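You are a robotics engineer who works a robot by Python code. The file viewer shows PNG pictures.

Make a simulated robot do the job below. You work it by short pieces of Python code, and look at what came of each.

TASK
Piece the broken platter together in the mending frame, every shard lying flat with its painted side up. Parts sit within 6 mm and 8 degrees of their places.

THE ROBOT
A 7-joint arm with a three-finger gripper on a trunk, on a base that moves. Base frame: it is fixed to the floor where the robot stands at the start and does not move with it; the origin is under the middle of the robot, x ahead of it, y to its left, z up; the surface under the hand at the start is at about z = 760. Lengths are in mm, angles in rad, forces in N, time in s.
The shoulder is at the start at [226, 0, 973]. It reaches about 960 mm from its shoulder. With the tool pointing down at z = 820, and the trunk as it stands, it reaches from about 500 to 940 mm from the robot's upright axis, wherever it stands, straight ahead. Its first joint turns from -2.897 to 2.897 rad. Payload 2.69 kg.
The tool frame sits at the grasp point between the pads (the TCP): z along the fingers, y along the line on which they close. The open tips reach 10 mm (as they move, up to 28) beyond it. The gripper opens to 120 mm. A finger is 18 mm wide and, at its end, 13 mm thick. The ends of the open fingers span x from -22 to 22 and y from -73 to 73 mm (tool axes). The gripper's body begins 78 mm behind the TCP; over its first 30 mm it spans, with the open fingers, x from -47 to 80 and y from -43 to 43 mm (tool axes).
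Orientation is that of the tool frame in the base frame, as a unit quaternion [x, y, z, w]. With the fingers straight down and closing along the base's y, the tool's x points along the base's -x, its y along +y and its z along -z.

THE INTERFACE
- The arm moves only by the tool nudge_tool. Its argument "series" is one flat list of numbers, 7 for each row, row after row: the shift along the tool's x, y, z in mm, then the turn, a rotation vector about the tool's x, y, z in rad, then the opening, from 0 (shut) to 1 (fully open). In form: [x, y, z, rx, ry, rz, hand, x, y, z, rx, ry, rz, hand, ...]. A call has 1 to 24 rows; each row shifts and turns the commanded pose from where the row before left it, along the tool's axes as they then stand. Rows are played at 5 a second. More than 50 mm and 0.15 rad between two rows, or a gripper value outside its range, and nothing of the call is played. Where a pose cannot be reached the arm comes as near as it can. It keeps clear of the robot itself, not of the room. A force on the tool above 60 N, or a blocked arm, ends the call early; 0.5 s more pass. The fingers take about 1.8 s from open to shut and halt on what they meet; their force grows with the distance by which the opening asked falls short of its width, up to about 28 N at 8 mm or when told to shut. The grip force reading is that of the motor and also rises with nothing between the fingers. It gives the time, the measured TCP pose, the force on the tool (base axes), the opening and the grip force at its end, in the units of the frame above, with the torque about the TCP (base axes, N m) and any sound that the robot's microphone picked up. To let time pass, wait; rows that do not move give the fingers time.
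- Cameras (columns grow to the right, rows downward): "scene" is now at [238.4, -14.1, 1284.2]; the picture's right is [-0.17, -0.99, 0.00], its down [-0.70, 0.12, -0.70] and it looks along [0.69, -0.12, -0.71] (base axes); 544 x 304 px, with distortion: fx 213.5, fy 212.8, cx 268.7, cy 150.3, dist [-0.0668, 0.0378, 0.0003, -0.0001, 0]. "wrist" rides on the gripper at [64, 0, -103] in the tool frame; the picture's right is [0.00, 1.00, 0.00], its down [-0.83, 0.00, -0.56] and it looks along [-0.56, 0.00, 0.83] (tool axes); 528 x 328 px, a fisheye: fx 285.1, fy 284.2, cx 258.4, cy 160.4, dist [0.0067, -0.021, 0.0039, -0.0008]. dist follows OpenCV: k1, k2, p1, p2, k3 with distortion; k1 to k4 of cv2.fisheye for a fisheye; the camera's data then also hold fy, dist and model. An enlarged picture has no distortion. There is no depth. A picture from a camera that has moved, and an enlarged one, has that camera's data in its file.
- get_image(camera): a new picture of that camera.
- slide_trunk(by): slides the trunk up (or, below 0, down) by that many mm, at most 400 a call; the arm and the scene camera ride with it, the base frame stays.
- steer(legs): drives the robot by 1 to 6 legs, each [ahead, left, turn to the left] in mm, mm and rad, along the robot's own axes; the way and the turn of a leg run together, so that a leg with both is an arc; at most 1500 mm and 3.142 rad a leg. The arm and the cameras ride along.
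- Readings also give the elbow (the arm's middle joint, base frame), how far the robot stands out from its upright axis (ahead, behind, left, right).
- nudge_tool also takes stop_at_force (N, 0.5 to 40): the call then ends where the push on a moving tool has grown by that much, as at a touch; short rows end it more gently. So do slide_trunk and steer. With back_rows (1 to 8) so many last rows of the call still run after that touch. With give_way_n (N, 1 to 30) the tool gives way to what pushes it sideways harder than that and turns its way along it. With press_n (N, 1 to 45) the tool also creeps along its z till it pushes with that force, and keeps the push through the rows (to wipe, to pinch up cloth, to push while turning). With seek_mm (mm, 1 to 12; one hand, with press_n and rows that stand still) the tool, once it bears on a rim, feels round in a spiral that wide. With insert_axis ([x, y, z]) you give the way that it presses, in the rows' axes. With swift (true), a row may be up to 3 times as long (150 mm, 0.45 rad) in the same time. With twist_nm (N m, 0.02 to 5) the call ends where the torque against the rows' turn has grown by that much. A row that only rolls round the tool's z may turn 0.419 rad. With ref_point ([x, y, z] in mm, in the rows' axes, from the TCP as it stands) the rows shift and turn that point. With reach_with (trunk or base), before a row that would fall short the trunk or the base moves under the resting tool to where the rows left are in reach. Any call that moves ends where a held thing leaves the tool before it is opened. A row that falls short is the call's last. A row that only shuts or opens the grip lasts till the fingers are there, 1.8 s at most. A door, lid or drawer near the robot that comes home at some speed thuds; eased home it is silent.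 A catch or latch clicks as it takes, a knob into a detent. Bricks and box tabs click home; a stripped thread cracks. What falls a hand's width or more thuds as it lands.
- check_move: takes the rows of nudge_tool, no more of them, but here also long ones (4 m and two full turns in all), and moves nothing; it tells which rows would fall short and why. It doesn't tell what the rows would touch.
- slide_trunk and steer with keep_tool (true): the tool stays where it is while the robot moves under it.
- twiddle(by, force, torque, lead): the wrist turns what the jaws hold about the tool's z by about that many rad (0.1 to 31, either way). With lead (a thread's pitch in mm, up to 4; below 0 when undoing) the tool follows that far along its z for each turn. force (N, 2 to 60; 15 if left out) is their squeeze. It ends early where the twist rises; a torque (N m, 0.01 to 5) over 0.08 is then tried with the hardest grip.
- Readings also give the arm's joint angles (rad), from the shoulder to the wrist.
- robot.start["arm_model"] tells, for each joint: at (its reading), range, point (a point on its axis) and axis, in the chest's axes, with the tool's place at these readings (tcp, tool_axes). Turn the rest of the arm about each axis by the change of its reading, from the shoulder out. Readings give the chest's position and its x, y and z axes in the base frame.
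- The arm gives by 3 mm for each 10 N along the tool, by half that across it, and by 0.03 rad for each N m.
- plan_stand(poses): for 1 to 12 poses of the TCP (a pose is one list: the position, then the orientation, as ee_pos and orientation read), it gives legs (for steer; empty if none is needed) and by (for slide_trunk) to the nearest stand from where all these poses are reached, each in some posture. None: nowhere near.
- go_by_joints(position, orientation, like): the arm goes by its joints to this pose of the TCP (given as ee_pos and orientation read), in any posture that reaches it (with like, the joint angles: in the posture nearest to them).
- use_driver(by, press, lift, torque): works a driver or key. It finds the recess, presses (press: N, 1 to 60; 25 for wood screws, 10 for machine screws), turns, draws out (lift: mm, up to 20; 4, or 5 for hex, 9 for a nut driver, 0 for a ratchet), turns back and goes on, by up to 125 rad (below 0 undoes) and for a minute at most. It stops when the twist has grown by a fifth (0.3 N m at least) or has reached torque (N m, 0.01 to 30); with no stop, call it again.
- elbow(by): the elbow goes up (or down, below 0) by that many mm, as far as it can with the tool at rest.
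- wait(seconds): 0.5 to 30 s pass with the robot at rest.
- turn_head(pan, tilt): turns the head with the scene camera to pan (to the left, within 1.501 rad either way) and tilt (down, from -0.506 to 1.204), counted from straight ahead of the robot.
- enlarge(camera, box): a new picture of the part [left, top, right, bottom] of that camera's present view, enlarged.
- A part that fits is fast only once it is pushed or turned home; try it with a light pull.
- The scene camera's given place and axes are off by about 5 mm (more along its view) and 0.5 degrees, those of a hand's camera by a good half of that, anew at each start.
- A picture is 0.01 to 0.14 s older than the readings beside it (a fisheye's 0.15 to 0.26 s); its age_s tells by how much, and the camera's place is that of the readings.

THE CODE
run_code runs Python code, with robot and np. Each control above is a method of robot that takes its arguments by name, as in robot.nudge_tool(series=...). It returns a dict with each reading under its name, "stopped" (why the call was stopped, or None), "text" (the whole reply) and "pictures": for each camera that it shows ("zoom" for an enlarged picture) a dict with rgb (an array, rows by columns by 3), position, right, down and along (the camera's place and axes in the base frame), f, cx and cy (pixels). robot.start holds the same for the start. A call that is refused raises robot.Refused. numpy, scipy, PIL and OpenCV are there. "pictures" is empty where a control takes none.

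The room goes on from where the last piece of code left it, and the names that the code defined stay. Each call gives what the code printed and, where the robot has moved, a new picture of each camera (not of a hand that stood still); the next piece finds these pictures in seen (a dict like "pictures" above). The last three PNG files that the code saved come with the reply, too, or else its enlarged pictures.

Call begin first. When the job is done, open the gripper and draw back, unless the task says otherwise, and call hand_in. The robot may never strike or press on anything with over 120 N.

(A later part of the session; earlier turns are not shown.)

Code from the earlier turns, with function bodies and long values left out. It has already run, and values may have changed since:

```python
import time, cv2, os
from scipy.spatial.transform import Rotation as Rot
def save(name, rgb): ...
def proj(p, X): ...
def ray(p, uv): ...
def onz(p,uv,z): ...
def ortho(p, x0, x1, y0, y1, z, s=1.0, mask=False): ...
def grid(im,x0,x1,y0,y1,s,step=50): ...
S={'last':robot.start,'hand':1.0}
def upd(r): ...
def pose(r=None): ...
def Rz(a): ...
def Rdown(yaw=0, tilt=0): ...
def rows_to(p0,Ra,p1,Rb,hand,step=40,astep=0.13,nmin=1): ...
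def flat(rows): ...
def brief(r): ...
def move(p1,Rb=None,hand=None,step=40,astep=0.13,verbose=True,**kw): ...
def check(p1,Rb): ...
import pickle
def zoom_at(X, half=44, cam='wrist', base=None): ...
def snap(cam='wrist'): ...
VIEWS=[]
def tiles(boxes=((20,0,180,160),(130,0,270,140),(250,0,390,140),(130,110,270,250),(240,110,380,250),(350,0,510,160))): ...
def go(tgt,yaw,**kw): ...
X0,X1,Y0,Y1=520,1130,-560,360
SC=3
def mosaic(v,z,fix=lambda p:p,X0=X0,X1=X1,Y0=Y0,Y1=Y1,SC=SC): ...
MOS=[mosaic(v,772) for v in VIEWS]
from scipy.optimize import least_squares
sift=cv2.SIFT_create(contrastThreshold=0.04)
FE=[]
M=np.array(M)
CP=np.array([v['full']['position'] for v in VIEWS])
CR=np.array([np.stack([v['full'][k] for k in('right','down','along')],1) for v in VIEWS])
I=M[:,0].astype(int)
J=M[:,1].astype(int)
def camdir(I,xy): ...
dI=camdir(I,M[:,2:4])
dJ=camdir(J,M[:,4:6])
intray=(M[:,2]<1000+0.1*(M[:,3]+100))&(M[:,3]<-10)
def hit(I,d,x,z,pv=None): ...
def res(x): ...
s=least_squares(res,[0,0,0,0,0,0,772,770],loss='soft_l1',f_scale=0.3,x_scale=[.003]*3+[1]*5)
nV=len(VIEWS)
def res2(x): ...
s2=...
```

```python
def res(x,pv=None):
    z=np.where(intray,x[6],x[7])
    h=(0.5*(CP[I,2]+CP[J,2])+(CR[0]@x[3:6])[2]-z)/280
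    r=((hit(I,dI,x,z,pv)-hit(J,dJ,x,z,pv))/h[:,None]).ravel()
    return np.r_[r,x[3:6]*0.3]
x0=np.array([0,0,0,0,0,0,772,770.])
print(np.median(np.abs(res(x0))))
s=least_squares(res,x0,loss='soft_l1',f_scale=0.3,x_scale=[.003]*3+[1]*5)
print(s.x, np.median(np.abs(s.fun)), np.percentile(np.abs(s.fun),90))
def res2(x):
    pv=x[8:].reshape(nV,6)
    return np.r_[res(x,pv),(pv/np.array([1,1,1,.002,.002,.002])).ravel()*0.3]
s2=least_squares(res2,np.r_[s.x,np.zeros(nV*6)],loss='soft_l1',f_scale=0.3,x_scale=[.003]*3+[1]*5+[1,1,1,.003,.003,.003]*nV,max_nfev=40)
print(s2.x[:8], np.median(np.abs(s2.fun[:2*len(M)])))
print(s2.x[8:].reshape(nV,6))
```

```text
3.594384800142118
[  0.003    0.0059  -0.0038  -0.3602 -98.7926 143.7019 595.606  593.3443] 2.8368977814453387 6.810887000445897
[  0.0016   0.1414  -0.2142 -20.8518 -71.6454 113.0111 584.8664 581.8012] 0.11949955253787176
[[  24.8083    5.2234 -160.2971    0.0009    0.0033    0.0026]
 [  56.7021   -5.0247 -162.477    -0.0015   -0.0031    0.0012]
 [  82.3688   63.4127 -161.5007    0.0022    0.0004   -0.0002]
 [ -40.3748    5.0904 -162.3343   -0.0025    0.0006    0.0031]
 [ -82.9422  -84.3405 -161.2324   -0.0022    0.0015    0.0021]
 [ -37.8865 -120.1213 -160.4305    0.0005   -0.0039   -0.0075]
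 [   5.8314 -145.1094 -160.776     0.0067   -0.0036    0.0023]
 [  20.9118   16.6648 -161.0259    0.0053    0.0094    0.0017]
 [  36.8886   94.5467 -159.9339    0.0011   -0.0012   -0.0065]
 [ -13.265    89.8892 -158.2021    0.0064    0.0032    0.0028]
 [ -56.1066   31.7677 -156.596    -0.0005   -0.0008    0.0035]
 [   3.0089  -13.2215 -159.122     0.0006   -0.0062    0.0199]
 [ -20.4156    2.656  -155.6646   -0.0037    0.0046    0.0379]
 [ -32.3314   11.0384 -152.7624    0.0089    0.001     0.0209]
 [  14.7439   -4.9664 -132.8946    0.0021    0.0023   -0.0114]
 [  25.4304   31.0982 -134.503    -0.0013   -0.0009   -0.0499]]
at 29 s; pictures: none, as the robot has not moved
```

```python
Rct=VIEWS[0]['R'].T@CR[0]   # camera axes in tool
def expand(y):  # y: rot3, tool-xy offset, z1, z2
    t=Rct.T@np.array([y[3],y[4],0])
    return np.r_[y[:3],t,y[5],y[6]]
def resA(y,pv=None):
    x=expand(y); z=np.where(intray,x[6],x[7])
    return ((hit(I,dI,x,z,pv)-hit(J,dJ,x,z,pv))).ravel()
y0=np.array([0,0,0,0,0,772,770.])
s=least_squares(resA,y0,loss='soft_l1',f_scale=0.5,x_scale=[.003]*3+[1]*4)
print(s.x,np.median(np.abs(s.fun)))
E=s.fun.reshape(-1,2)
for i in (0,1,7):
  for j in range(i+1,nV):
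    m=(I==i)&(J==j)
    if m.sum()>20: print(i,j,m.sum(),np.round(np.median(E[m],0),2),np.round(E[m].std(0),2))
for v in VIEWS[:4]: print(v['full']['position'],[z['position'] for z in v['z'][:3]], v['full']['along'],v['z'][1]['along'])
```

```text
[  0.0024   0.0057  -0.0052   2.5559   0.0501 770.2601 768.7394] 2.6846985725219383
0 1 399 [ 8.   -1.57] [1.81 1.4 ]
0 2 307 [ 0.18 -4.18] [1.53 1.87]
0 3 248 [-1.83 -3.59] [1.29 2.01]
0 4 85 [ 3.94 -2.26] [1.87 3.73]
0 5 59 [-0.04  2.67] [0.96 0.9 ]
0 7 349 [1.64 2.36] [2.1  2.75]
0 8 286 [2.6 4.6] [2.32 2.42]
0 9 235 [-1.54 -2.32] [0.89 0.84]
0 10 153 [ 6.02 -0.49] [2.66 2.01]
0 11 249 [ 4.45 -0.34] [2.95 3.22]
0 12 166 [ 2.02 -0.97] [3.07 2.08]
0 13 223 [ 2.12 -0.57] [2.45 1.94]
0 14 280 [ 0.33 -1.56] [2.43 2.05]
0 15 232 [ 0.26 -0.39] [4.19 3.48]
1 2 285 [-7.68 -2.77] [2.72 1.53]
1 4 93 [-5.41 -1.09] [0.61 1.93]
1 5 71 [-7.79  4.24] [2.06 1.74]
1 6 45 [-0.13  7.43] [1.59 3.46]
1 7 301 [-6.19  3.8 ] [1.64 1.7 ]
1 8 80 [-3.86  4.02] [4.5  4.73]
1 9 34 [-0.36 -8.72] [0.87 2.96]
1 10 36 [-3.28  1.06] [0.27 0.21]
1 11 368 [-2.61  1.07] [2.17 2.62]
1 12 230 [-4.8   0.21] [3.69 2.47]
1 13 313 [-5.95  0.66] [2.41 2.69]
1 14 255 [-6.89  0.15] [2.57 1.54]
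1 15 159 [-5.29  0.04] [2.51 3.89]
7 8 255 [0.64 2.27] [1.99 1.58]
7 9 169 [-2.96 -5.75] [1.6  2.44]
7 10 126 [ 3.92 -4.58] [3.69 2.87]
7 11 263 [ 3.72 -2.68] [3.28 2.7 ]
7 12 198 [ 0.99 -3.2 ] [2.27 2.92]
7 13 204 [ 0.31 -2.78] [3.1  2.79]
7 14 300 [-1.26 -4.23] [2.31 2.3 ]
7 15 165 [-0.21 -2.59] [3.65 4.64]
[ 596.7 -150.6 1050.7] [array([ 596.7, -150.6, 1050.7]), array([ 596.7, -150.6, 1050.7]), array([ 596.7, -150.6, 1050.7])] [ 0.555   0.0031 -0.8319] [ 0.555   0.0031 -0.8319]
[ 524.5 -149.3 1055.3] [array([ 524.5, -149.3, 1055.3]), array([ 524.5, -149.3, 1055.3]), array([ 524.5, -149.3, 1055.3])] [ 0.5609  0.0028 -0.8279] [ 0.5609  0.0028 -0.8279]
[ 523.3 -327.3 1053.9] [array([ 523.3, -327.3, 1053.9]), array([ 523.3, -327.3, 1053.9]), array([ 523.3, -327.3, 1053.9])] [ 0.5522  0.003  -0.8337] [ 0.5522  0.003  -0.8337]
[ 737.8 -100.9 1055.2] [array([ 737.8, -100.9, 1055.2]), array([ 737.8, -100.9, 1055.2]), array([ 737.8, -100.9, 1055.2])] [ 0.5498  0.0002 -0.8352] [ 0.5498  0.0002 -0.8352]
at 29 s; pictures: none, as the robot has not moved
```

```python
rng=np.random.default_rng(0)
sub=rng.choice(len(M),5000,replace=False)
Is,Js,dIs,dJs,its=I[sub],J[sub],dI[sub],dJ[sub],intray[sub]
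def resB(y):
    x=expand(y); pv=y[7:].reshape(nV,6); z=np.where(its,x[6],x[7])
    a=hit(Is,dIs,x,z,pv); b=hit(Js,dJs,x,z,pv)
    sc=np.sqrt(((a-a.mean(0))**2).sum(1).mean())/sc0
    r=((a-b)/sc).ravel()/0.15
    r=np.sign(r)*np.sqrt(2*(np.sqrt(1+r*r)-1))
    return np.r_[r,(pv/np.array([1.5,1.5,1.5,.007,.007,.007])).ravel(),y[3:5]/3,y[:3]/0.005]
a=hit(Is,dIs,expand(y0),np.full(len(Is),770.)); sc0=np.sqrt(((a-a.mean(0))**2).sum(1).mean())
s2=least_squares(resB,np.r_[s.x,np.zeros(nV*6)],x_scale=[.003]*3+[1]*4+[1,1,1,.003,.003,.003]*nV,max_nfev=60)
print(s2.x[:7], np.median(np.abs(s2.fun[:2*len(Is)]))*0.15, s2.nfev)
pv=s2.x[7:].reshape(nV,6)
for k,v in enumerate(VIEWS):
    Rtool_c=CR[k]@Rct.T
    yaw=np.arctan2(-v['R'][1,0],-v['R'][0,0])
    print(k,np.round(pv[k,:3],1),np.round(pv[k,3:]*1e3,1),'| read tilt',np.round(Rot.from_matrix(v['R']@Rdown(yaw).T).as_rotvec()[:2]*1e3,1),'cam',np.round(Rot.from_matrix(Rtool_c@Rdown(yaw).T).as_rotvec()*1e3,1),np.round(yaw,3))
```

```text
[  0.0018   0.0238  -0.0375   4.048   -0.4289 772.1804 767.2229] 0.06991425296963931 13
0 [ 1.1 -3.  -0. ] [1.4 3.  6.3] | read tilt [2. 2.] cam [ 2.  2. -0.] 0.0
1 [ 7.7 -5.2 -0.9] [-4.6 -3.5  4.9] | read tilt [ 0. -8.] cam [ 1.2 -5.1  0.9] -0.0
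2 [ 8.5 -9.  -0.1] [ 2.8 -0.3  3.3] | read tilt [-2.  2.] cam [-0.   5.3  1. ] 0.002
3 [-4.4 -0.4 -0.6] [-1.2  1.5  7. ] | read tilt [-4.  6.] cam [-1.6  8.2  0.3] -0.0
4 [-10.3   1.9   0.3] [-2.2  1.   6.4] | read tilt [ 2. -0.] cam [ 3.3 -0.7  0.4] -0.004
5 [-14.3   2.2   0. ] [-1.2 -6.5 -2.6] | read tilt [ 2. -6.] cam [ 2.7 -4.1 -0.9] 0.006
6 [-9.5 -2.8  0.3] [ 4.3 -6.8  7.4] | read tilt [-6.  0.] cam [-1.9  1.4  0.7] -0.004
7 [ 4.2 -1.1  0. ] [7.7 6.6 5.4] | read tilt [8.4 5.5] cam [9.3 4.7 0.6] -0.7
8 [8.7 5.6 1.5] [ 1.6 -0.8 -2.8] | read tilt [-1.   4.4] cam [ 0.7  4.9 -1.3] -0.497
9 [4.2 1.  0.2] [5.9 1.9 6.5] | read tilt [-0.5 -1.9] cam [ 3.3 -0.2 -0.7] -0.499
10 [2.9 6.1 0.8] [-2.   0.1  7.4] | read tilt [-0.6 -4. ] cam [-1.4 -4.6  1.3] -0.307
11 [-0.9 -1.5 -1.6] [-0.6 -6.  24.2] | read tilt [-2.8 -0. ] cam [-3.7  0.5  0.4] -1.565
12 [-2.5  4.6 -1.6] [-1.5  0.6 42.7] | read tilt [3.7 1.4] cam [6.2 0.8 0.6] -2.403
13 [-0.2  2.2  0.3] [ 9.6 -0.7 25. ] | read tilt [-4.   1.9] cam [-5.5  0.4  1.9] -3.096
14 [ 1.2 -3.3  0.9] [ 1.2  2.4 -7.8] | read tilt [ 1.4 -4.2] cam [ 0.6 -6.3  0.4] -1.568
15 [3.6 2.7 0.6] [ -2.4  -0.2 -46.9] | read tilt [-2.  2.] cam [ 2.2  0.4 -1.6] -0.0
at 29 s; pictures: none, as the robot has not moved
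```

```python
OLD=VIEWS; VIEWS=[]
def settle(t=0.8): return upd(robot.wait(seconds=t))
def view():
    a=S['last']['ee_pos']; r=settle(); print('   after wait',a,r['ee_pos'],r['orientation']); return tiles()
view()
for tgt,yaw in [([590,-150,950],0),([590,-340,950],-0.4),([720,-370,950],-0.6),([830,-340,940],-0.6),([870,-150,940],-0.3),([700,-170,940],-1.57),([720,-200,930],-3.1),([680,-200,880],-2.0),([760,-120,950],0),([860,100,940],0),([720,180,950],0),([580,200,950],0)]:
    r=go(tgt,yaw,verbose=False)
    if r: view()
```

```text
after wait [678.2, -201.9, 882.3] [678.2, -201.8, 882.4] [0.001, 1.0, -0.001, -0.001]
   after wait [589.6, -148.2, 946.4] [589.8, -148.2, 946.2] [0.002, 1.0, 0.0, 0.0]
   after wait [591.4, -341.4, 950.4] [590.6, -341.1, 949.3] [0.198, 0.98, 0.0, 0.0]
   after wait [720.8, -371.6, 952.2] [721.0, -371.5, 952.5] [0.296, 0.955, 0.001, 0.001]
   after wait [827.6, -338.8, 941.0] [828.0, -338.7, 940.8] [0.296, 0.955, 0.001, 0.001]
   after wait [869.2, -148.3, 941.4] [869.2, -148.7, 941.2] [0.149, 0.989, 0.001, -0.002]
   after wait [700.8, -170.1, 939.0] [700.6, -170.2, 939.0] [0.706, 0.708, -0.003, -0.001]
   after wait [722.1, -200.3, 930.7] [722.1, -200.4, 930.7] [1.0, 0.023, 0.001, -0.002]
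   after wait [675.3, -200.9, 881.4] [675.4, -200.9, 881.5] [0.843, 0.538, 0.002, 0.002]
   after wait [763.4, -117.0, 949.1] [763.2, -117.1, 949.1] [-0.001, 1.0, -0.002, -0.003]
   after wait [859.4, 98.9, 940.6] [860.7, 99.3, 941.1] [0.001, 1.0, 0.0, 0.002]
   after wait [719.1, 179.2, 950.7] [718.9, 179.4, 950.8] [-0.001, 1.0, 0.0, -0.001]
   after wait [577.8, 196.5, 948.6] [578.0, 196.7, 948.6] [0.0, 1.0, 0.001, 0.001]
at 61 s; pictures: scene, wrist, 291_zoom.png, 292_zoom.png, 293_zoom.png
```

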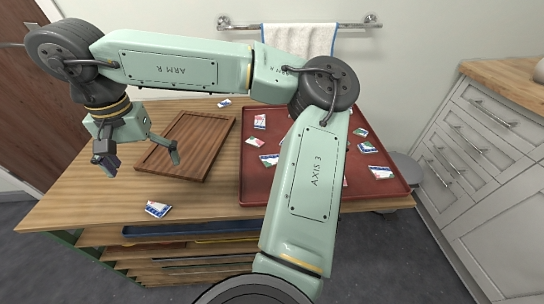

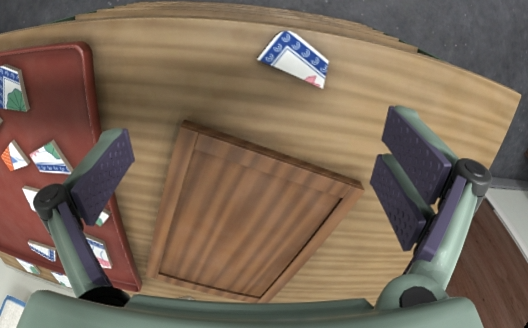

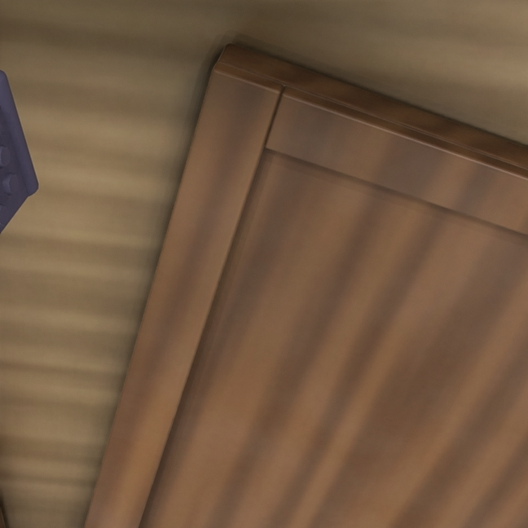

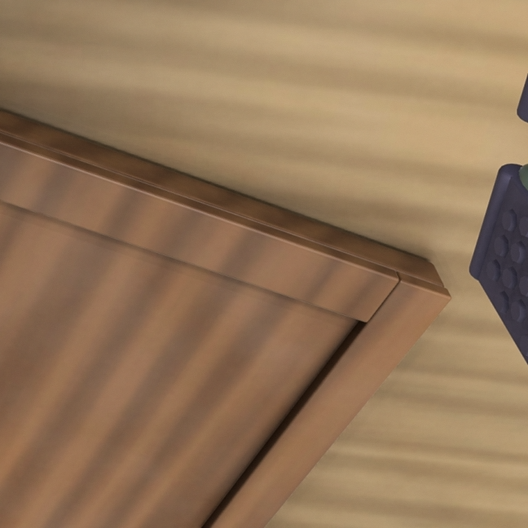

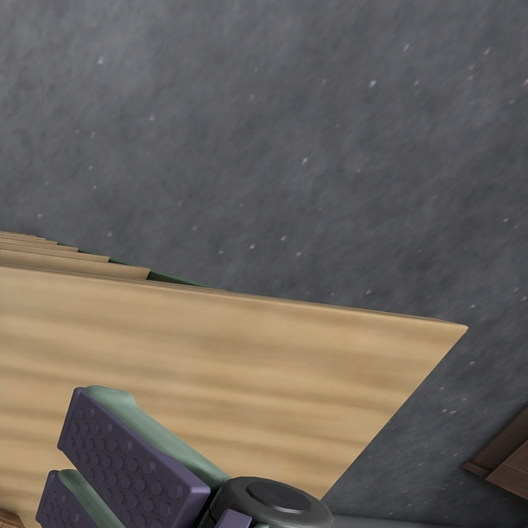

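```python
pickle.dump(VIEWS,open('views2.pkl','wb'))
MOS=[mosaic(v,772) for v in VIEWS]
FE=[]
for (im,idx),v in zip(MOS,VIEWS):
    g=cv2.cvtColor(im,cv2.COLOR_RGB2GRAY)
    white=(im.min(2)>150).astype(np.uint8)
    m=cv2.morphologyEx(white,cv2.MORPH_CLOSE,np.ones((41,41),np.uint8))
    m=cv2.erode(m,np.ones((9,9),np.uint8))&cv2.erode((idx>=0).astype(np.uint8),np.ones((25,25),np.uint8))
    kp,de=sift.detectAndCompute(g,m)
    keep=[i for i,k in enumerate(kp) if k.size<14]
    xy=np.array([[X1-kp[i].pt[1]/SC,Y1-kp[i].pt[0]/SC] for i in keep]).reshape(-1,2)
    FE.append((xy,de[keep] if len(keep) else None,np.array([kp[i].angle for i in keep])))
M=[]
for i in range(len(FE)):
  for j in range(i+1,len(FE)):
    if len(FE[i][0])<5 or len(FE[j][0])<5: continue
    D=np.linalg.norm(FE[i][0][:,None]-FE[j][0][None],axis=2)
    da=np.abs((FE[i][2][:,None]-FE[j][2][None]+180)%360-180)
    a,b=FE[i][1],FE[j][1]
    dd=np.sqrt(np.maximum((a*a).sum(1)[:,None]+(b*b).sum(1)[None]-2*a@b.T,0))
    dd[(D>8)|(da>20)]=1e3
    for k in range(len(a)):
        o=np.argsort(dd[k])[:2]
        if dd[k,o[0]]<150 and dd[k,o[0]]<0.6*dd[k,o[1]]:
            M.append((i,j,*FE[i][0][k],*FE[j][0][o[0]]))
M=np.array(M); print(len(M)); nV=len(VIEWS)
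CP=np.array([v['full']['position'] for v in VIEWS]); CR=np.array([np.stack([v['full'][k] for k in('right','down','along')],1) for v in VIEWS])
I=M[:,0].astype(int);J=M[:,1].astype(int)
dI=camdir(I,M[:,2:4]); dJ=camdir(J,M[:,4:6])
intray=(M[:,2]<1000+0.1*(M[:,3]+100))&(M[:,3]<-10)
s=least_squares(resA,y0,loss='soft_l1',f_scale=0.5,x_scale=[.003]*3+[1]*4)
print(s.x,np.median(np.abs(s.fun)),np.percentile(np.abs(s.fun),90))
sub=rng.choice(len(M),min(5000,len(M)),replace=False)
Is,Js,dIs,dJs,its=I[sub],J[sub],dI[sub],dJ[sub],intray[sub]
a=hit(Is,dIs,expand(s.x),np.where(its,s.x[5],s.x[6])); sc0=np.sqrt(((a-a.mean(0))**2).sum(1).mean())
def resB(y):
    x=expand(y); pv=y[7:].reshape(nV,6); z=np.where(its,x[6],x[7])
    a=hit(Is,dIs,x,z,pv); b=hit(Js,dJs,x,z,pv)
    sc=np.sqrt(((a-a.mean(0))**2).sum(1).mean())/sc0
    r=((a-b)/sc).ravel()/0.15
    r=np.sign(r)*np.sqrt(2*(np.sqrt(1+r*r)-1))
    return np.r_[r,(pv/np.array([.7,.7,.7,.002,.002,.002])).ravel(),y[3:5]/3,y[:3]/0.005]
s2=least_squares(resB,np.r_[s.x,np.zeros(nV*6)],x_scale=[.003]*3+[1]*4+[1,1,1,.003,.003,.003]*nV,max_nfev=60)
print(s2.x[:7], np.median(np.abs(s2.fun[:2*len(Is)]))*0.15, s2.nfev)
pv=s2.x[7:].reshape(nV,6)
for k,v in enumerate(VIEWS):
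    Rtool_c=CR[k]@Rct.T
    yaw=np.arctan2(-v['R'][1,0],-v['R'][0,0])
    print(k,np.round(pv[k,:3],1),np.round(pv[k,3:]*1e3,1),'| read tilt',np.round(Rot.from_matrix(v['R']@Rdown(yaw).T).as_rotvec()[:2]*1e3,1),'cam',np.round(Rot.from_matrix(Rtool_c@Rdown(yaw).T).as_rotvec()*1e3,1),np.round(v['R'].T@(CP[k]-v['tcp']),1))
```

```text
10356
[  0.0042   0.0007  -0.0062   1.0152   1.2097 774.6614 770.025 ] 0.6864106574412858 2.006569898880514
[  0.002    0.0039  -0.0113   1.9054   1.5251 774.8244 769.6948] 0.05568252789158491 12
0 [0.8 0.2 1.3] [ 0.1 -0.2  1.1] | read tilt [-2.  2.] cam [ 2.   0.6 -1.8] [  65.4    0.2 -102. ]
1 [ 0.5 -0.1  0.3] [-0.1 -0.4 -1.2] | read tilt [0. 0.] cam [2.3 0.5 2.5] [  65.6   -1.4 -104.2]
2 [ 1.5 -1.1  0.1] [ 0.1  0.5 -0.7] | read tilt [0. 0.] cam [2.1 1.8 2.9] [  64.4    0.3 -104.5]
3 [ 0.7 -0.8 -0.4] [-0.8  1.2  0.2] | read tilt [ 1.3 -2.5] cam [ 5.2 -3.3  0.6] [  65.6    0.1 -103.3]
4 [1.  0.7 0.6] [ 0.5 -1.   0.2] | read tilt [ 1.3 -2.5] cam [ 3.7 -1.7  0.8] [  65.1    0.6 -102.6]
5 [0.5 0.4 0.2] [1.5 0.1 1.6] | read tilt [2.6 3.7] cam [ 4.7  4.4 -1.8] [  65.6   -0.7 -103.6]
6 [ 0.2  0.4 -0.1] [ 0.3 -1.3 -1. ] | read tilt [-2.8  5.7] cam [-3.4  3.7  0.6] [  64.3   -1.1 -103.8]
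7 [ 0.4  1.  -0.6] [ 1.1 -1.8  0.3] | read tilt [ 4.  -1.9] cam [ 2.2 -1.2  0.3] [  62.4   -0.5 -104.9]
8 [-0.5 -0.7  1.1] [-0.5  0.3 -0.1] | read tilt [-1.2 -5.5] cam [ 0.  -6.6  0.6] [  66.5    0.8 -101.8]
9 [ 0.2 -0.2 -0.3] [ 0.  -1.   0.3] | read tilt [-4.  6.] cam [-3.1  8.5  2.4] [  64.8   -0.2 -103.6]
10 [-1.6  0.6 -0.6] [-0.1 -0.7  0.5] | read tilt [-0. -4.] cam [ 3.9 -2.4  2.3] [  65.    -1.3 -104. ]
11 [-1.8 -0.3 -0.8] [-1.1  1.1  0.8] | read tilt [-0.  2.] cam [ 3.7 -0.7 -2.3] [  65.3    0.4 -103.6]
12 [-1.8 -0.2 -0.7] [-0.7 -1.1 -0.2] | read tilt [ 2. -2.] cam [2.8 1.3 0.7] [  65.1    0.7 -104.9]
at 61 s; pictures: none, as the robot has not moved
```

```python
MOUNT=expand(s2.x[:7])[:6]
def fix(p,pvk=None):
    q=dict(p); R=np.stack([p['right'],p['down'],p['along']],1)
    U,_,Vt=np.linalg.svd(R); R=U@Vt
    pos=p['position']+R@MOUNT[3:6]; R=R@Rot.from_rotvec(MOUNT[:3]).as_matrix()
    if pvk is not None:
        pos=pos+pvk[:3]; R=Rot.from_rotvec(pvk[3:]).as_matrix()@R
    q['position']=pos; q['right'],q['down'],q['along']=R.T
    return q
PV=pv.copy()
ZT,ZB=774.8,769.7
C0={0:(582,235,ZB),1:(585,-143,ZT),2:(620,-220,ZT),3:(582,-287,ZT),4:(583,-442,ZT),5:(695,-105,ZT),6:(692,-192,ZT),7:(680,-285,ZT),8:(692,-448,ZT),9:(795,-62,ZT),10:(785,-180,ZT),11:(758,-362,ZT),12:(775,-470,ZT),13:(912,-98,ZT),14:(937,-262,ZT),15:(928,-480,ZT),16:(1065,38,ZB),17:(1060,-185,ZB),18:(1055,-272,ZB),19:(1030,-390,ZB)}
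def fingermask(p):
    # in the full wrist view with open hand: returns function uv->blocked
    pass
FM=np.zeros((328,528),np.uint8)
cv2.fillPoly(FM,[np.array([[98,126],[135,122],[138,170],[95,230],[135,290],[370,292],[415,255],[366,190],[380,100],[420,104],[495,160],[495,200],[460,292],[528,328],[0,328],[65,288],[28,195]])],1)
def crop(v,k,c,half=60,sc=4,z=None):
    x,y,zz=c; z=z or zz
    out=np.zeros((2*half*sc,2*half*sc,3),np.uint8); have=np.zeros(out.shape[:2],bool)
    L=[]
    for t in v['z']:
        im,m=ortho(fix(t,PV[k] if k is not None else None),x-half,x+half,y-half,y+half,z,sc,True); L.append((m.sum(),im,m))
    for n,im,m in sorted(L,key=lambda a:-a[0]):
        w=m&~have; out[w]=im[w]; have|=m
    f=dict(fix(v['full'],PV[k] if k is not None else None)); f['rgb']=FM*255
    fm=ortho(f,x-half,x+half,y-half,y+half,z,sc)>100
    return out,have&~fm
CROP={}
for n,c in C0.items():
    best=[]
    for k,v in enumerate(VIEWS):
        d=np.array(c)-v['full']['position']; dist=np.linalg.norm(d); cs=-d[2]/dist
        if dist>480: continue
        im,m=crop(v,k,c,50,1)
        yy,xx=np.mgrid[:100,:100]; disc=np.hypot(yy-50,xx-50)<48
        cov=m[disc].mean()
        best.append((cov**8*cs/dist*300,k,round(cov,2),round(dist),round(np.degrees(np.arccos(cs)))))
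    best.sort(reverse=True); print(n,[b[1:] for b in best[:3]])
    CROP[n]=(best[0][1],crop(VIEWS[best[0][1]],best[0][1],c)[0])
def sheet(ims,cols,labels=None):
    ims=[i.copy() for i in ims]
    if labels is not None:
        for i,l in zip(ims,labels): cv2.putText(i,str(l),(5,25),0,0.9,(255,255,0),2)
    while len(ims)%cols: ims.append(np.zeros_like(ims[0]))
    return np.vstack([np.hstack(ims[i:i+cols]) for i in range(0,len(ims),cols)])
save('a.png',sheet([cv2.resize(CROP[n][1],(300,300),interpolation=cv2.INTER_AREA) for n in C0],5,list(C0)))
```

```text
0 [(12, np.float64(1.0), 294, 16), (1, np.float64(0.73), 479, 54), (11, np.float64(0.15), 299, 18)]
1 [(8, np.float64(1.0), 240, 30), (1, np.float64(1.0), 282, 13), (6, np.float64(1.0), 294, 24)]
2 [(8, np.float64(1.0), 238, 29), (1, np.float64(1.0), 300, 23), (2, np.float64(1.0), 308, 25)]
3 [(1, np.float64(1.0), 313, 28), (2, np.float64(0.97), 285, 12), (8, np.float64(1.0), 282, 42)]
4 [(2, np.float64(1.0), 311, 26), (3, np.float64(0.99), 312, 26), (1, np.float64(1.0), 406, 47)]
5 [(7, np.float64(1.0), 291, 26), (1, np.float64(1.0), 327, 33), (2, np.float64(1.0), 386, 44)]
6 [(8, np.float64(1.0), 215, 14), (0, np.float64(1.0), 224, 21), (7, np.float64(1.0), 277, 19)]
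7 [(0, np.float64(0.99), 236, 27), (8, np.float64(1.0), 255, 35), (2, np.float64(1.0), 318, 29)]
8 [(3, np.float64(1.0), 304, 22), (4, np.float64(1.0), 317, 32), (2, np.float64(1.0), 348, 37)]
9 [(9, np.float64(1.0), 299, 22), (10, np.float64(1.0), 314, 31), (1, np.float64(1.0), 396, 46)]
10 [(6, np.float64(1.0), 291, 23), (9, np.float64(1.0), 298, 21), (8, np.float64(0.97), 227, 23)]
11 [(3, np.float64(1.0), 297, 19), (7, np.float64(1.0), 310, 33), (2, np.float64(1.0), 362, 40)]
12 [(3, np.float64(1.0), 330, 32), (7, np.float64(1.0), 377, 46), (2, np.float64(1.0), 401, 46)]
13 [(5, np.float64(1.0), 292, 22), (6, np.float64(1.0), 342, 38), (9, np.float64(1.0), 351, 38)]
14 [(5, np.float64(1.0), 328, 34), (10, np.float64(0.91), 472, 55), (9, np.float64(0.83), 394, 45)]
15 [(4, np.float64(1.0), 357, 41), (3, np.float64(1.0), 410, 47), (5, np.float64(0.28), 458, 54)]
16 [(10, np.float64(1.0), 390, 45), (8, np.float64(0.0), 456, 62), (7, np.float64(0.0), 453, 54)]
17 [(5, np.float64(1.0), 378, 43), (6, np.float64(0.97), 459, 53), (9, np.float64(0.62), 464, 52)]
18 [(5, np.float64(1.0), 397, 46), (6, np.float64(0.6), 478, 55), (4, np.float64(0.12), 393, 46)]
19 [(4, np.float64(1.0), 385, 45), (3, np.float64(0.96), 466, 52), (5, np.float64(0.57), 439, 51)]
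at 61 s; pictures: a.png
```

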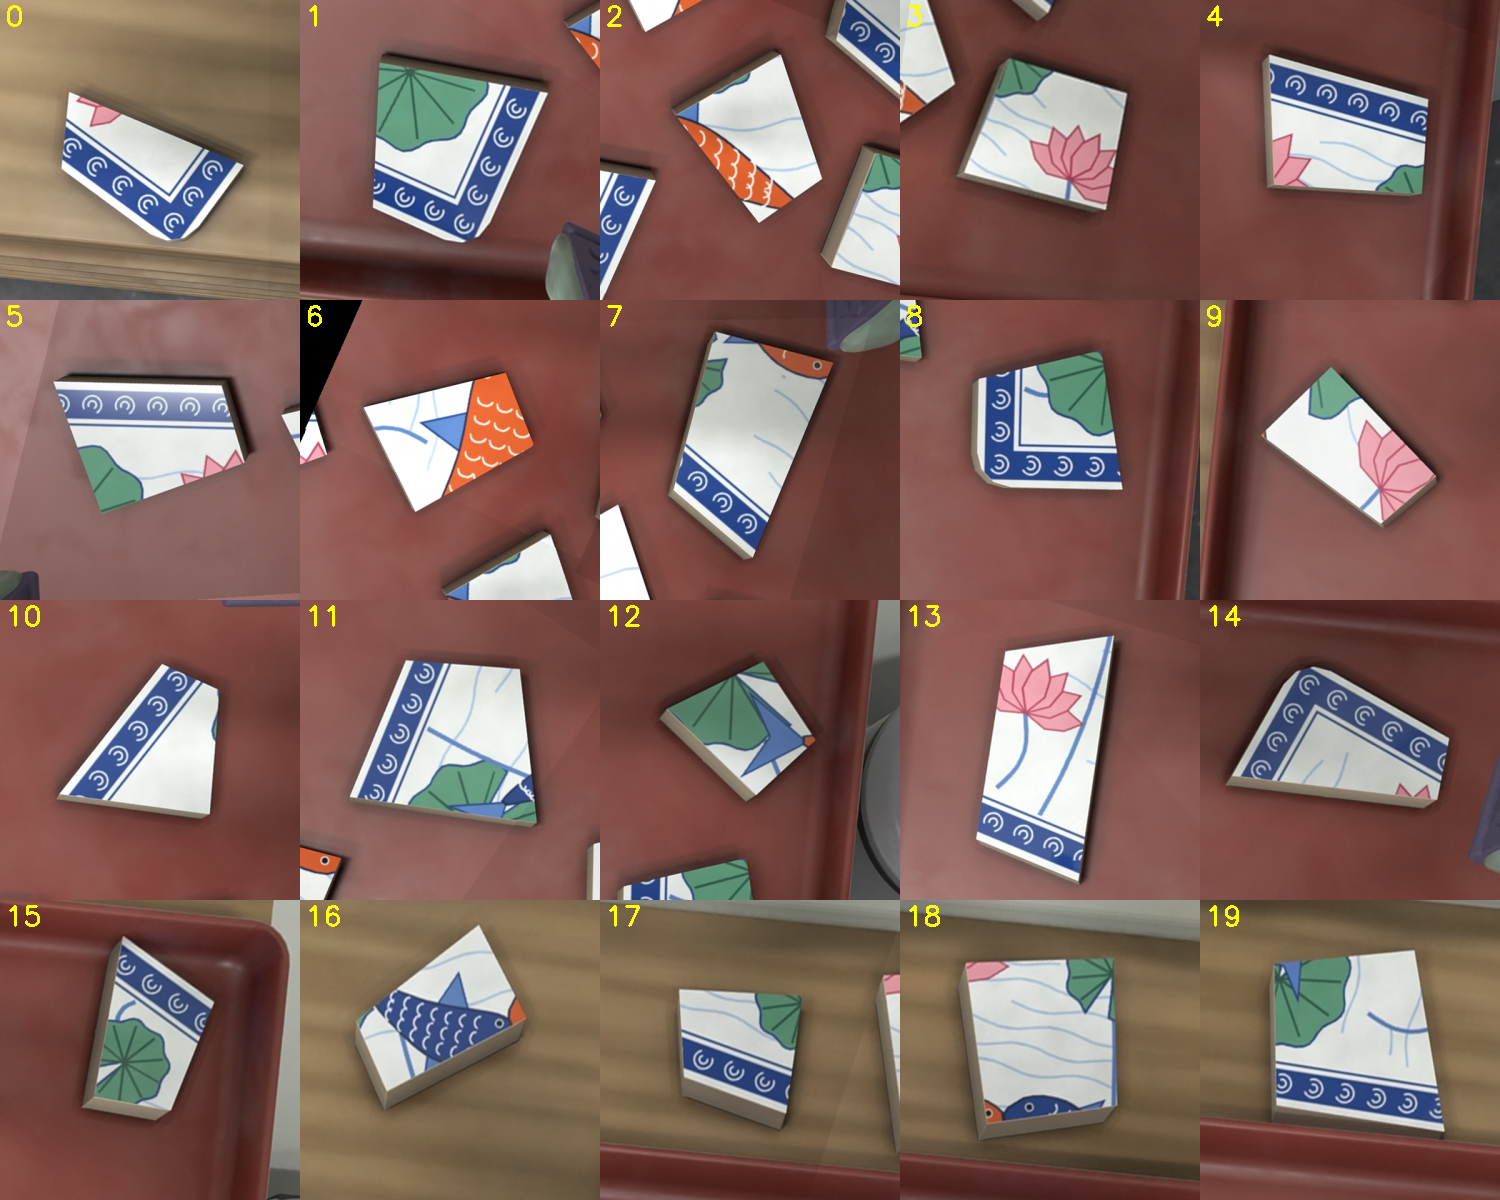

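```python
RAW={0:[(69,92),(243,164),(175,245),(62,168)],1:[(380,62),(547,93),(472,247),(373,207)],2:[(677,115),(781,55),(822,178),(759,222)],
3:[(1010,59),(1127,93),(1107,206),(965,174)],4:[(1269,55),(1428,99),(1423,193),(1275,184)],
5:[(54,381),(221,385),(245,462),(102,512)],6:[(364,408),(506,373),(534,444),(415,511)],7:[(716,332),(833,362),(755,553),(675,487)],
8:[(979,378),(1102,351),(1122,489),(978,486)],9:[(1331,367),(1436,475),(1383,522),(1265,432)],
10:[(162,664),(219,689),(210,814),(59,794)],11:[(408,660),(520,669),(537,823),(354,796)],12:[(666,710),(765,662),(816,741),(752,794)],
13:[(1005,651),(1114,635),(1080,881),(976,838)],14:[(1305,660),(1449,738),(1438,798),(1229,777)],
15:[(124,936),(214,1001),(172,1109),(98,1097)],16:[(479,925),(526,1019),(386,1086),(356,1020)],17:[(679,989),(801,995),(786,1104),(681,1075)],
18:[(965,962),(1114,958),(1117,1104),(986,1124)],19:[(1275,964),(1414,950),(1444,1129),(1276,1108)]}
from scipy.ndimage import map_coordinates, gaussian_filter
def line_x(l1,l2):
    (p,d),(q,e)=l1,l2
    t=np.linalg.solve(np.c_[d,-e],q-p); return p+d*t[0]
def refine(im,pts,rng_=6,trim=0.15):
    f=gaussian_filter(im.astype(float),(0.8,0.8,0)); L=[]; n=len(pts); c=pts.mean(0)
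    for i in range(n):
        a,b=pts[i],pts[(i+1)%n]; d=(b-a)/np.linalg.norm(b-a); nn=np.array([d[1],-d[0]])
        if nn@(a-c)<0: nn=-nn
        ts=np.linspace(trim,1-trim,50); offs=np.arange(-rng_-2,rng_+2.01,0.25)
        Q=a+ts[:,None,None]*(b-a)+offs[None,:,None]*nn
        v=np.stack([map_coordinates(f[...,k],[Q[...,1],Q[...,0]],order=1) for k in range(3)],-1)
        g=np.linalg.norm(v[:,6:]-v[:,:-6],axis=2); go_=offs[3:-3]
        best=(-1,)
        for o0 in np.arange(-rng_,rng_+.01,.25):
            for o1 in np.arange(-rng_,rng_+.01,.25):
                o=o0+(o1-o0)*(ts-trim)/(1-2*trim); k=np.round((o-go_[0])/.25).astype(int)
                sc=np.sqrt(g[np.arange(50),k]).mean()
                if sc>best[0]: best=(sc,o0,o1)
        p=a+trim*(b-a)+best[1]*nn; q=a+(1-trim)*(b-a)+best[2]*nn
        L.append((p,(q-p)/np.linalg.norm(q-p)))
    return np.array([line_x(L[i-1],L[i]) for i in range(n)])
POLY={}; ims=[]
for n,pts in RAW.items():
    pts=(np.array(pts,float)-[300*(n%5),300*(n//5)]+.5)*1.6-.5
    q=refine(CROP[n][1],pts,4)
    POLY[n]=np.c_[C0[n][0]+60-q[:,1]/4,C0[n][1]+60-q[:,0]/4]
    im=CROP[n][1].copy(); cv2.polylines(im,[np.round(q*16).astype(np.int32)],True,(0,255,0),1,cv2.LINE_AA,4)
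    for i,p in enumerate(q): cv2.putText(im,str(i),tuple(int(x) for x in p+(p-q.mean(0))*0.12+[-5,5]),0,0.6,(0,255,255),2)
    ims.append(im[30:450,30:450])
def area(P): return 0.5*np.sum(P[:,0]*np.roll(P[:,1],-1)-P[:,1]*np.roll(P[:,0],-1))
def angles(P):
    a=np.roll(P,1,0)-P;b=np.roll(P,-1,0)-P
    return np.degrees(np.arccos((a*b).sum(1)/np.linalg.norm(a,axis=1)/np.linalg.norm(b,axis=1)))
for n,P_ in POLY.items(): print(n,np.round(np.linalg.norm(np.roll(P_,-1,0)-P_,axis=1),1),np.round(angles(P_),1),round(area(P_)))
print(sum(area(p) for p in POLY.values()))
save('a.png',sheet(ims[:12],4,range(12))); save('b.png',sheet(ims[12:],4,range(12,20)))
```

```text
0 [76.5 43.3 55.5 31.7] [ 72.9  72.8  95.7 118.5] -2354
1 [69.3 69.9 43.8 58.6] [ 82.3  74.5  93.2 110. ] -3541
2 [48.7 52.5 30.9 54.6] [ 82.2  78.3 106.7  92.7] -2095
3 [48.3 47.1 59.  49.5] [96.6 96.  86.2 81.2] -2574
4 [65.9 38.  59.4 52. ] [ 72.5 101.8  90.2  95.4] -2765
5 [67.3 32.3 60.7 56.4] [ 68.7 107.9  93.2  90.2] -2745
6 [58.5 31.3 54.3 46.7] [77.2 97.6 97.9 87.3] -2175
7 [48.9 81.3 41.9 62.9] [ 90.1  82.1  72.9 114.8] -3167
8 [50.5 56.5 58.4 43.1] [104.2  85.4  80.2  90.2] -2679
9 [60.7 29.2 59.6 38.3] [ 89.7  86.8 102.   81.5] -2012
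10 [25.2 50.1 60.7 66. ] [104.2 109.8  86.3  59.7] -2322
11 [45.7 62.4 74.9 58.7] [107.4 100.6  75.4  76.7] -3545
12 [42.7 37.7 32.5 49.6] [70.5 97.6 99.2 92.7] -1604
13 [43.9 99.3 44.3 76.1] [107.1  73.5  75.9 103.5] -3732
14 [66.4 25.5 83.7 56. ] [ 93.2 108.3  93.9  64.6] -2922
15 [45.4 47.2 30.4 65. ] [ 63.3 104.1  99.9  92.6] -2025
16 [41.7 63.2 30.4 62.3] [ 79.2  90.2  86.2 104.4] -2233
17 [49.5 43.2 42.9 33.8] [ 83.1  85.2  82.  109.6] -1750
18 [59.1 58.4 52.7 64.7] [84.  90.  96.5 89.5] -3435
19 [56.1 73.7 68.1 56.6] [94.9 93.9 71.5 99.7] -3964
-53641.28311221836
at 61 s; pictures: a.png, b.png
```

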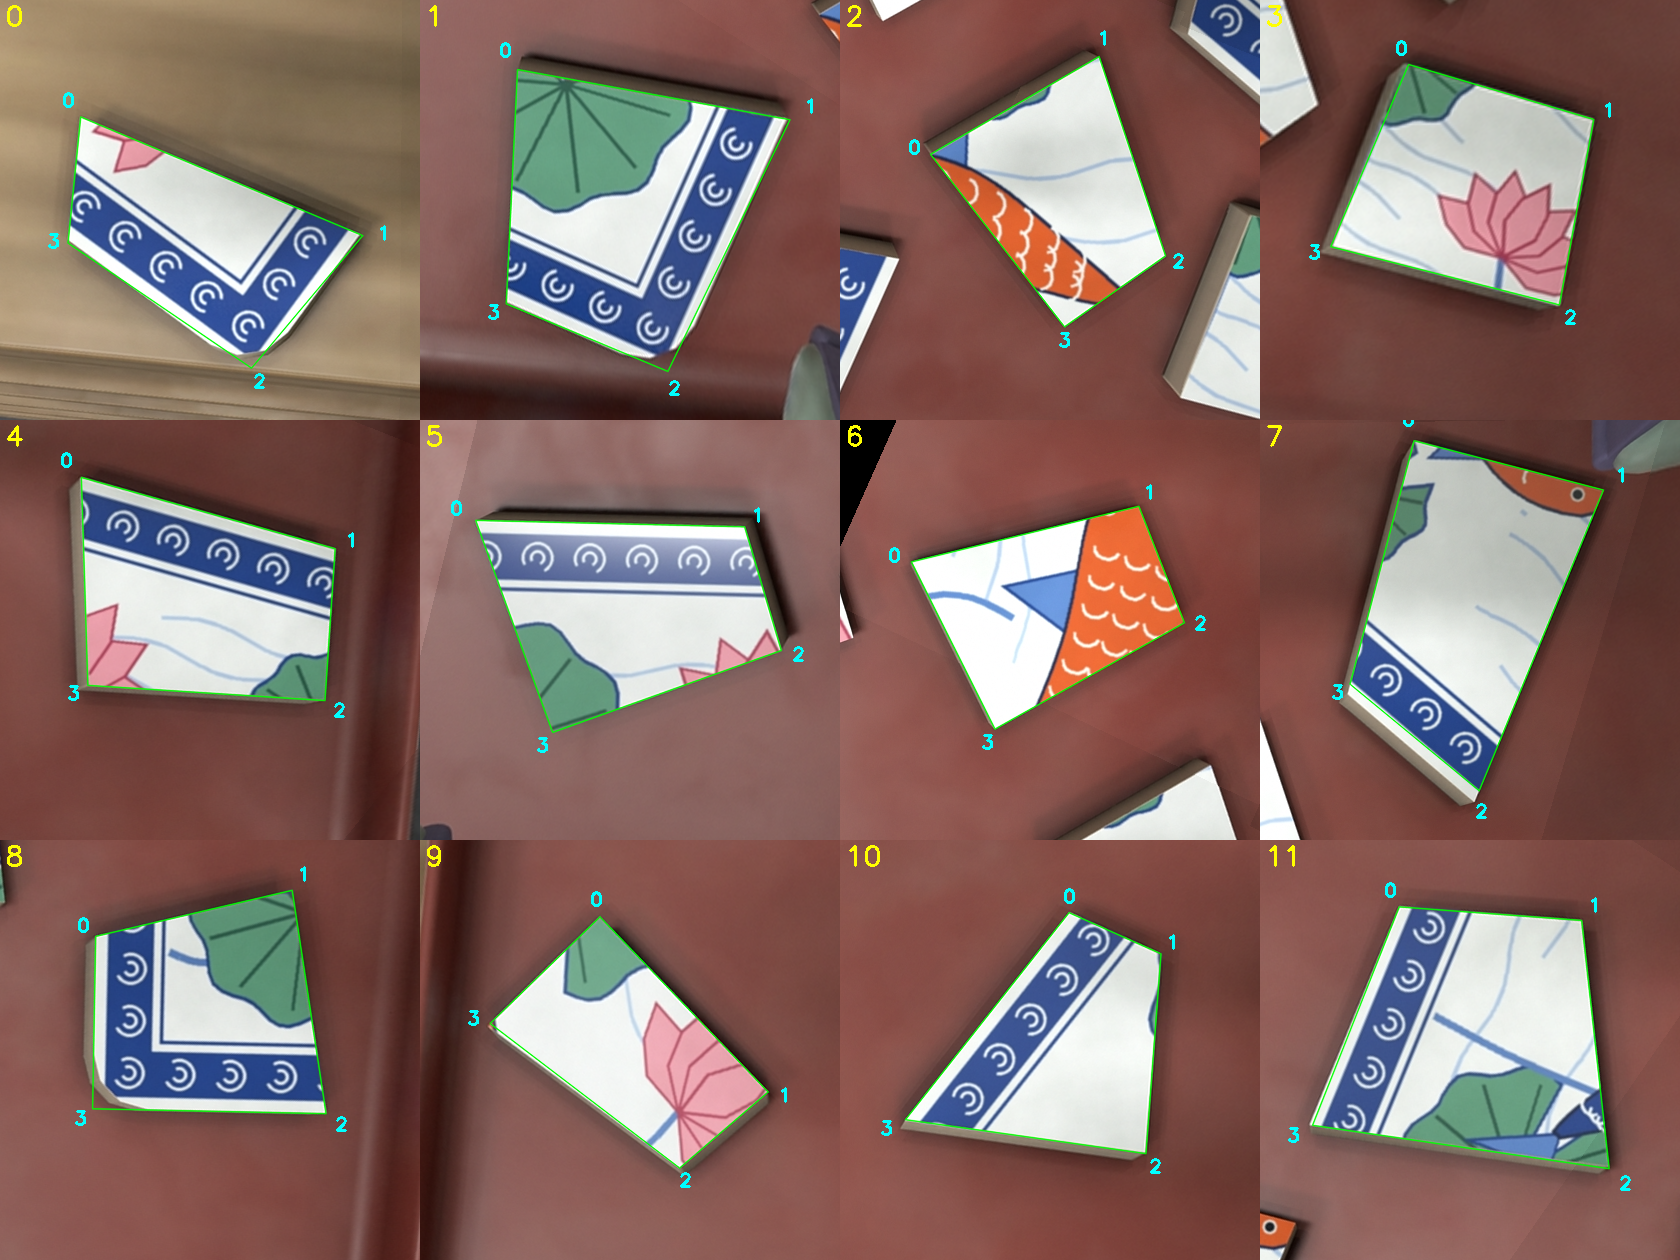

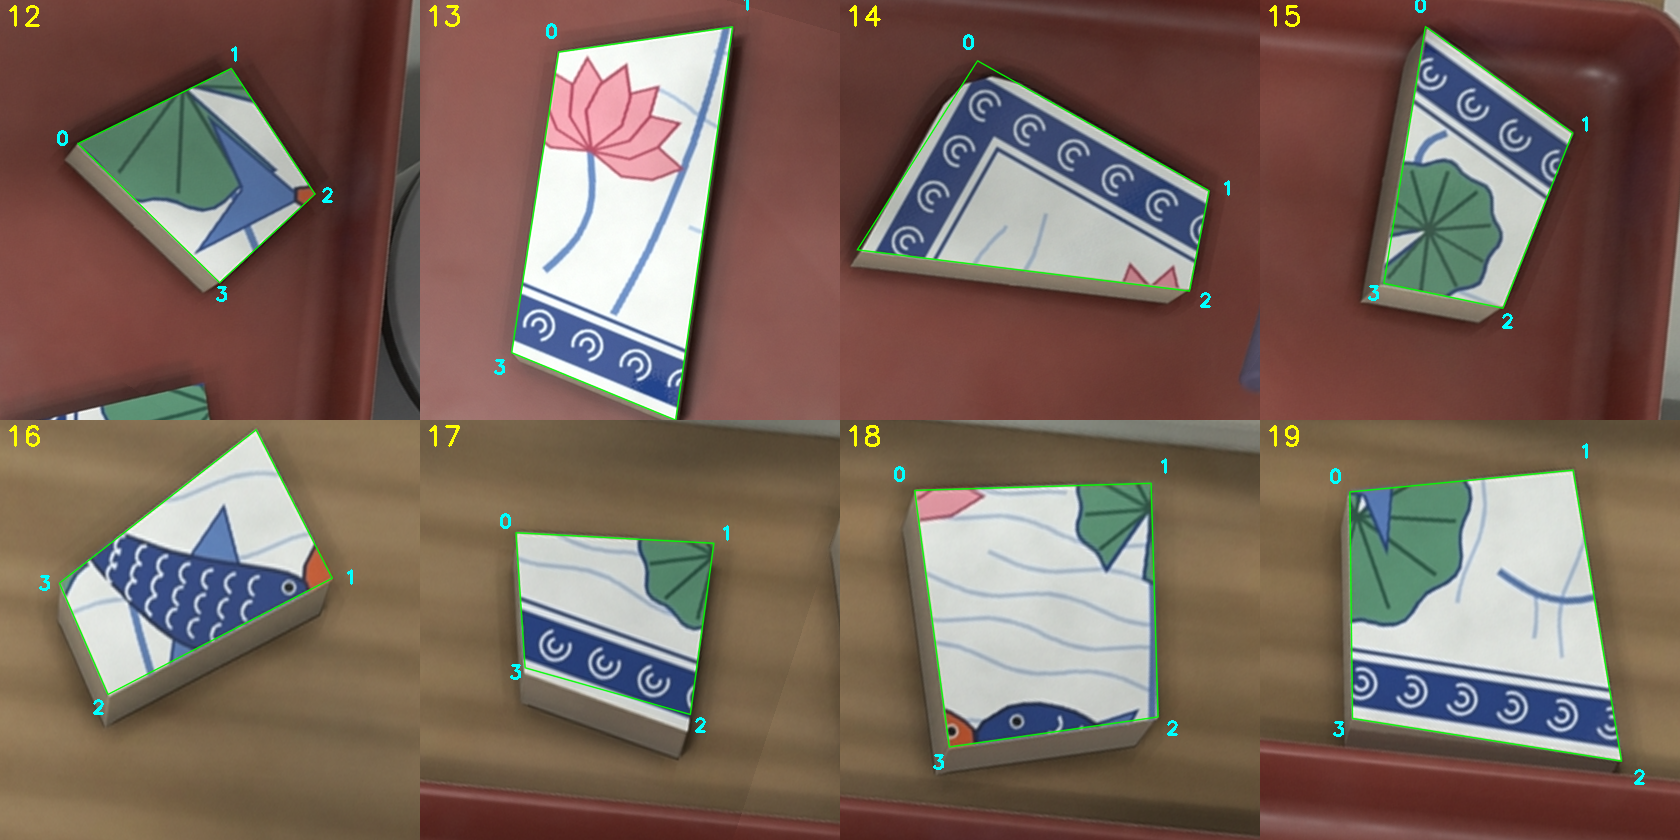

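```python
BORD={0:[1,2],1:[1,2],4:[0],5:[0],7:[2],8:[2,3],10:[3],11:[3],13:[2],14:[3,0],15:[0],17:[2],19:[2]}
def topx(n,P): return np.c_[(C0[n][1]+60-P[:,1])*4,(C0[n][0]+60-P[:,0])*4]
def tomm(n,q): return np.c_[C0[n][0]+60-q[:,1]/4,C0[n][1]+60-q[:,0]/4]
BAND={}
for n,es in BORD.items():
    im=gaussian_filter(CROP[n][1].astype(float),(.7,.7,0)); q=topx(n,POLY[n]); c=q.mean(0)
    for e in es:
        a,b=q[e],q[(e+1)%4]; d=(b-a)/np.linalg.norm(b-a); nn=np.array([d[1],-d[0]])
        if nn@(a-c)<0: nn=-nn
        ts=np.linspace(.28,.72,40); offs=np.arange(-24,6,.25); pts=[]
        for t in ts:
            Q=a+t*(b-a)+offs[:,None]*nn
            v=map_coordinates(im[...,0],[Q[:,1],Q[:,0]],order=1)
            g=v[4:]-v[:-4]; g[:12]=0
            # outermost blue->white rise
            bl=map_coordinates(im[...,2]-im[...,0],[Q[:,1],Q[:,0]],order=1)>35
            k0=np.where(bl)[0]
            if len(k0)==0: continue
            k0=k0[-1]; lo=max(k0-12,0); k=lo+np.argmax(g[lo:k0+10]); pts.append(Q[k+2])
        pts=np.array(pts); vx,vy,x_,y_=cv2.fitLine(pts.astype(np.float32),cv2.DIST_HUBER,0,.01,.01).ravel()
        dd=np.array([vx,vy]); dd*=np.sign(dd@d); n2=np.array([dd[1],-dd[0]]); n2*=np.sign(n2@nn)
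        BAND[n,e]=(np.array([x_,y_]),dd,n2)
        print(n,e,np.round([(a-[x_,y_])@n2/4,(b-[x_,y_])@n2/4],2))
for k in (10,11,12):
    im,_=mosaic(VIEWS[k],778,lambda p:fix(p,PV[k]),620,1080,-40,380,2)
    save('f%d.png'%k,grid(im,620,1080,-40,380,2))
```

```text
0 1 [3.77 0.99]
0 2 [1.88 3.85]
1 1 [3.95 1.91]
1 2 [2.51 3.59]
4 0 [3.15 3.23]
5 0 [3.07 3.25]
7 2 [0.03 0.74]
8 2 [3.02 3.18]
8 3 [3.04 3.1 ]
10 3 [3.2  3.17]
11 3 [2.29 2.88]
13 2 [2.99 3.01]
14 3 [4.1  1.36]
14 0 [2.76 3.19]
15 0 [2.98 3.02]
17 2 [-1.04  2.  ]
19 2 [3.11 3.12]
at 61 s; pictures: f10.png, f11.png, f12.png
```

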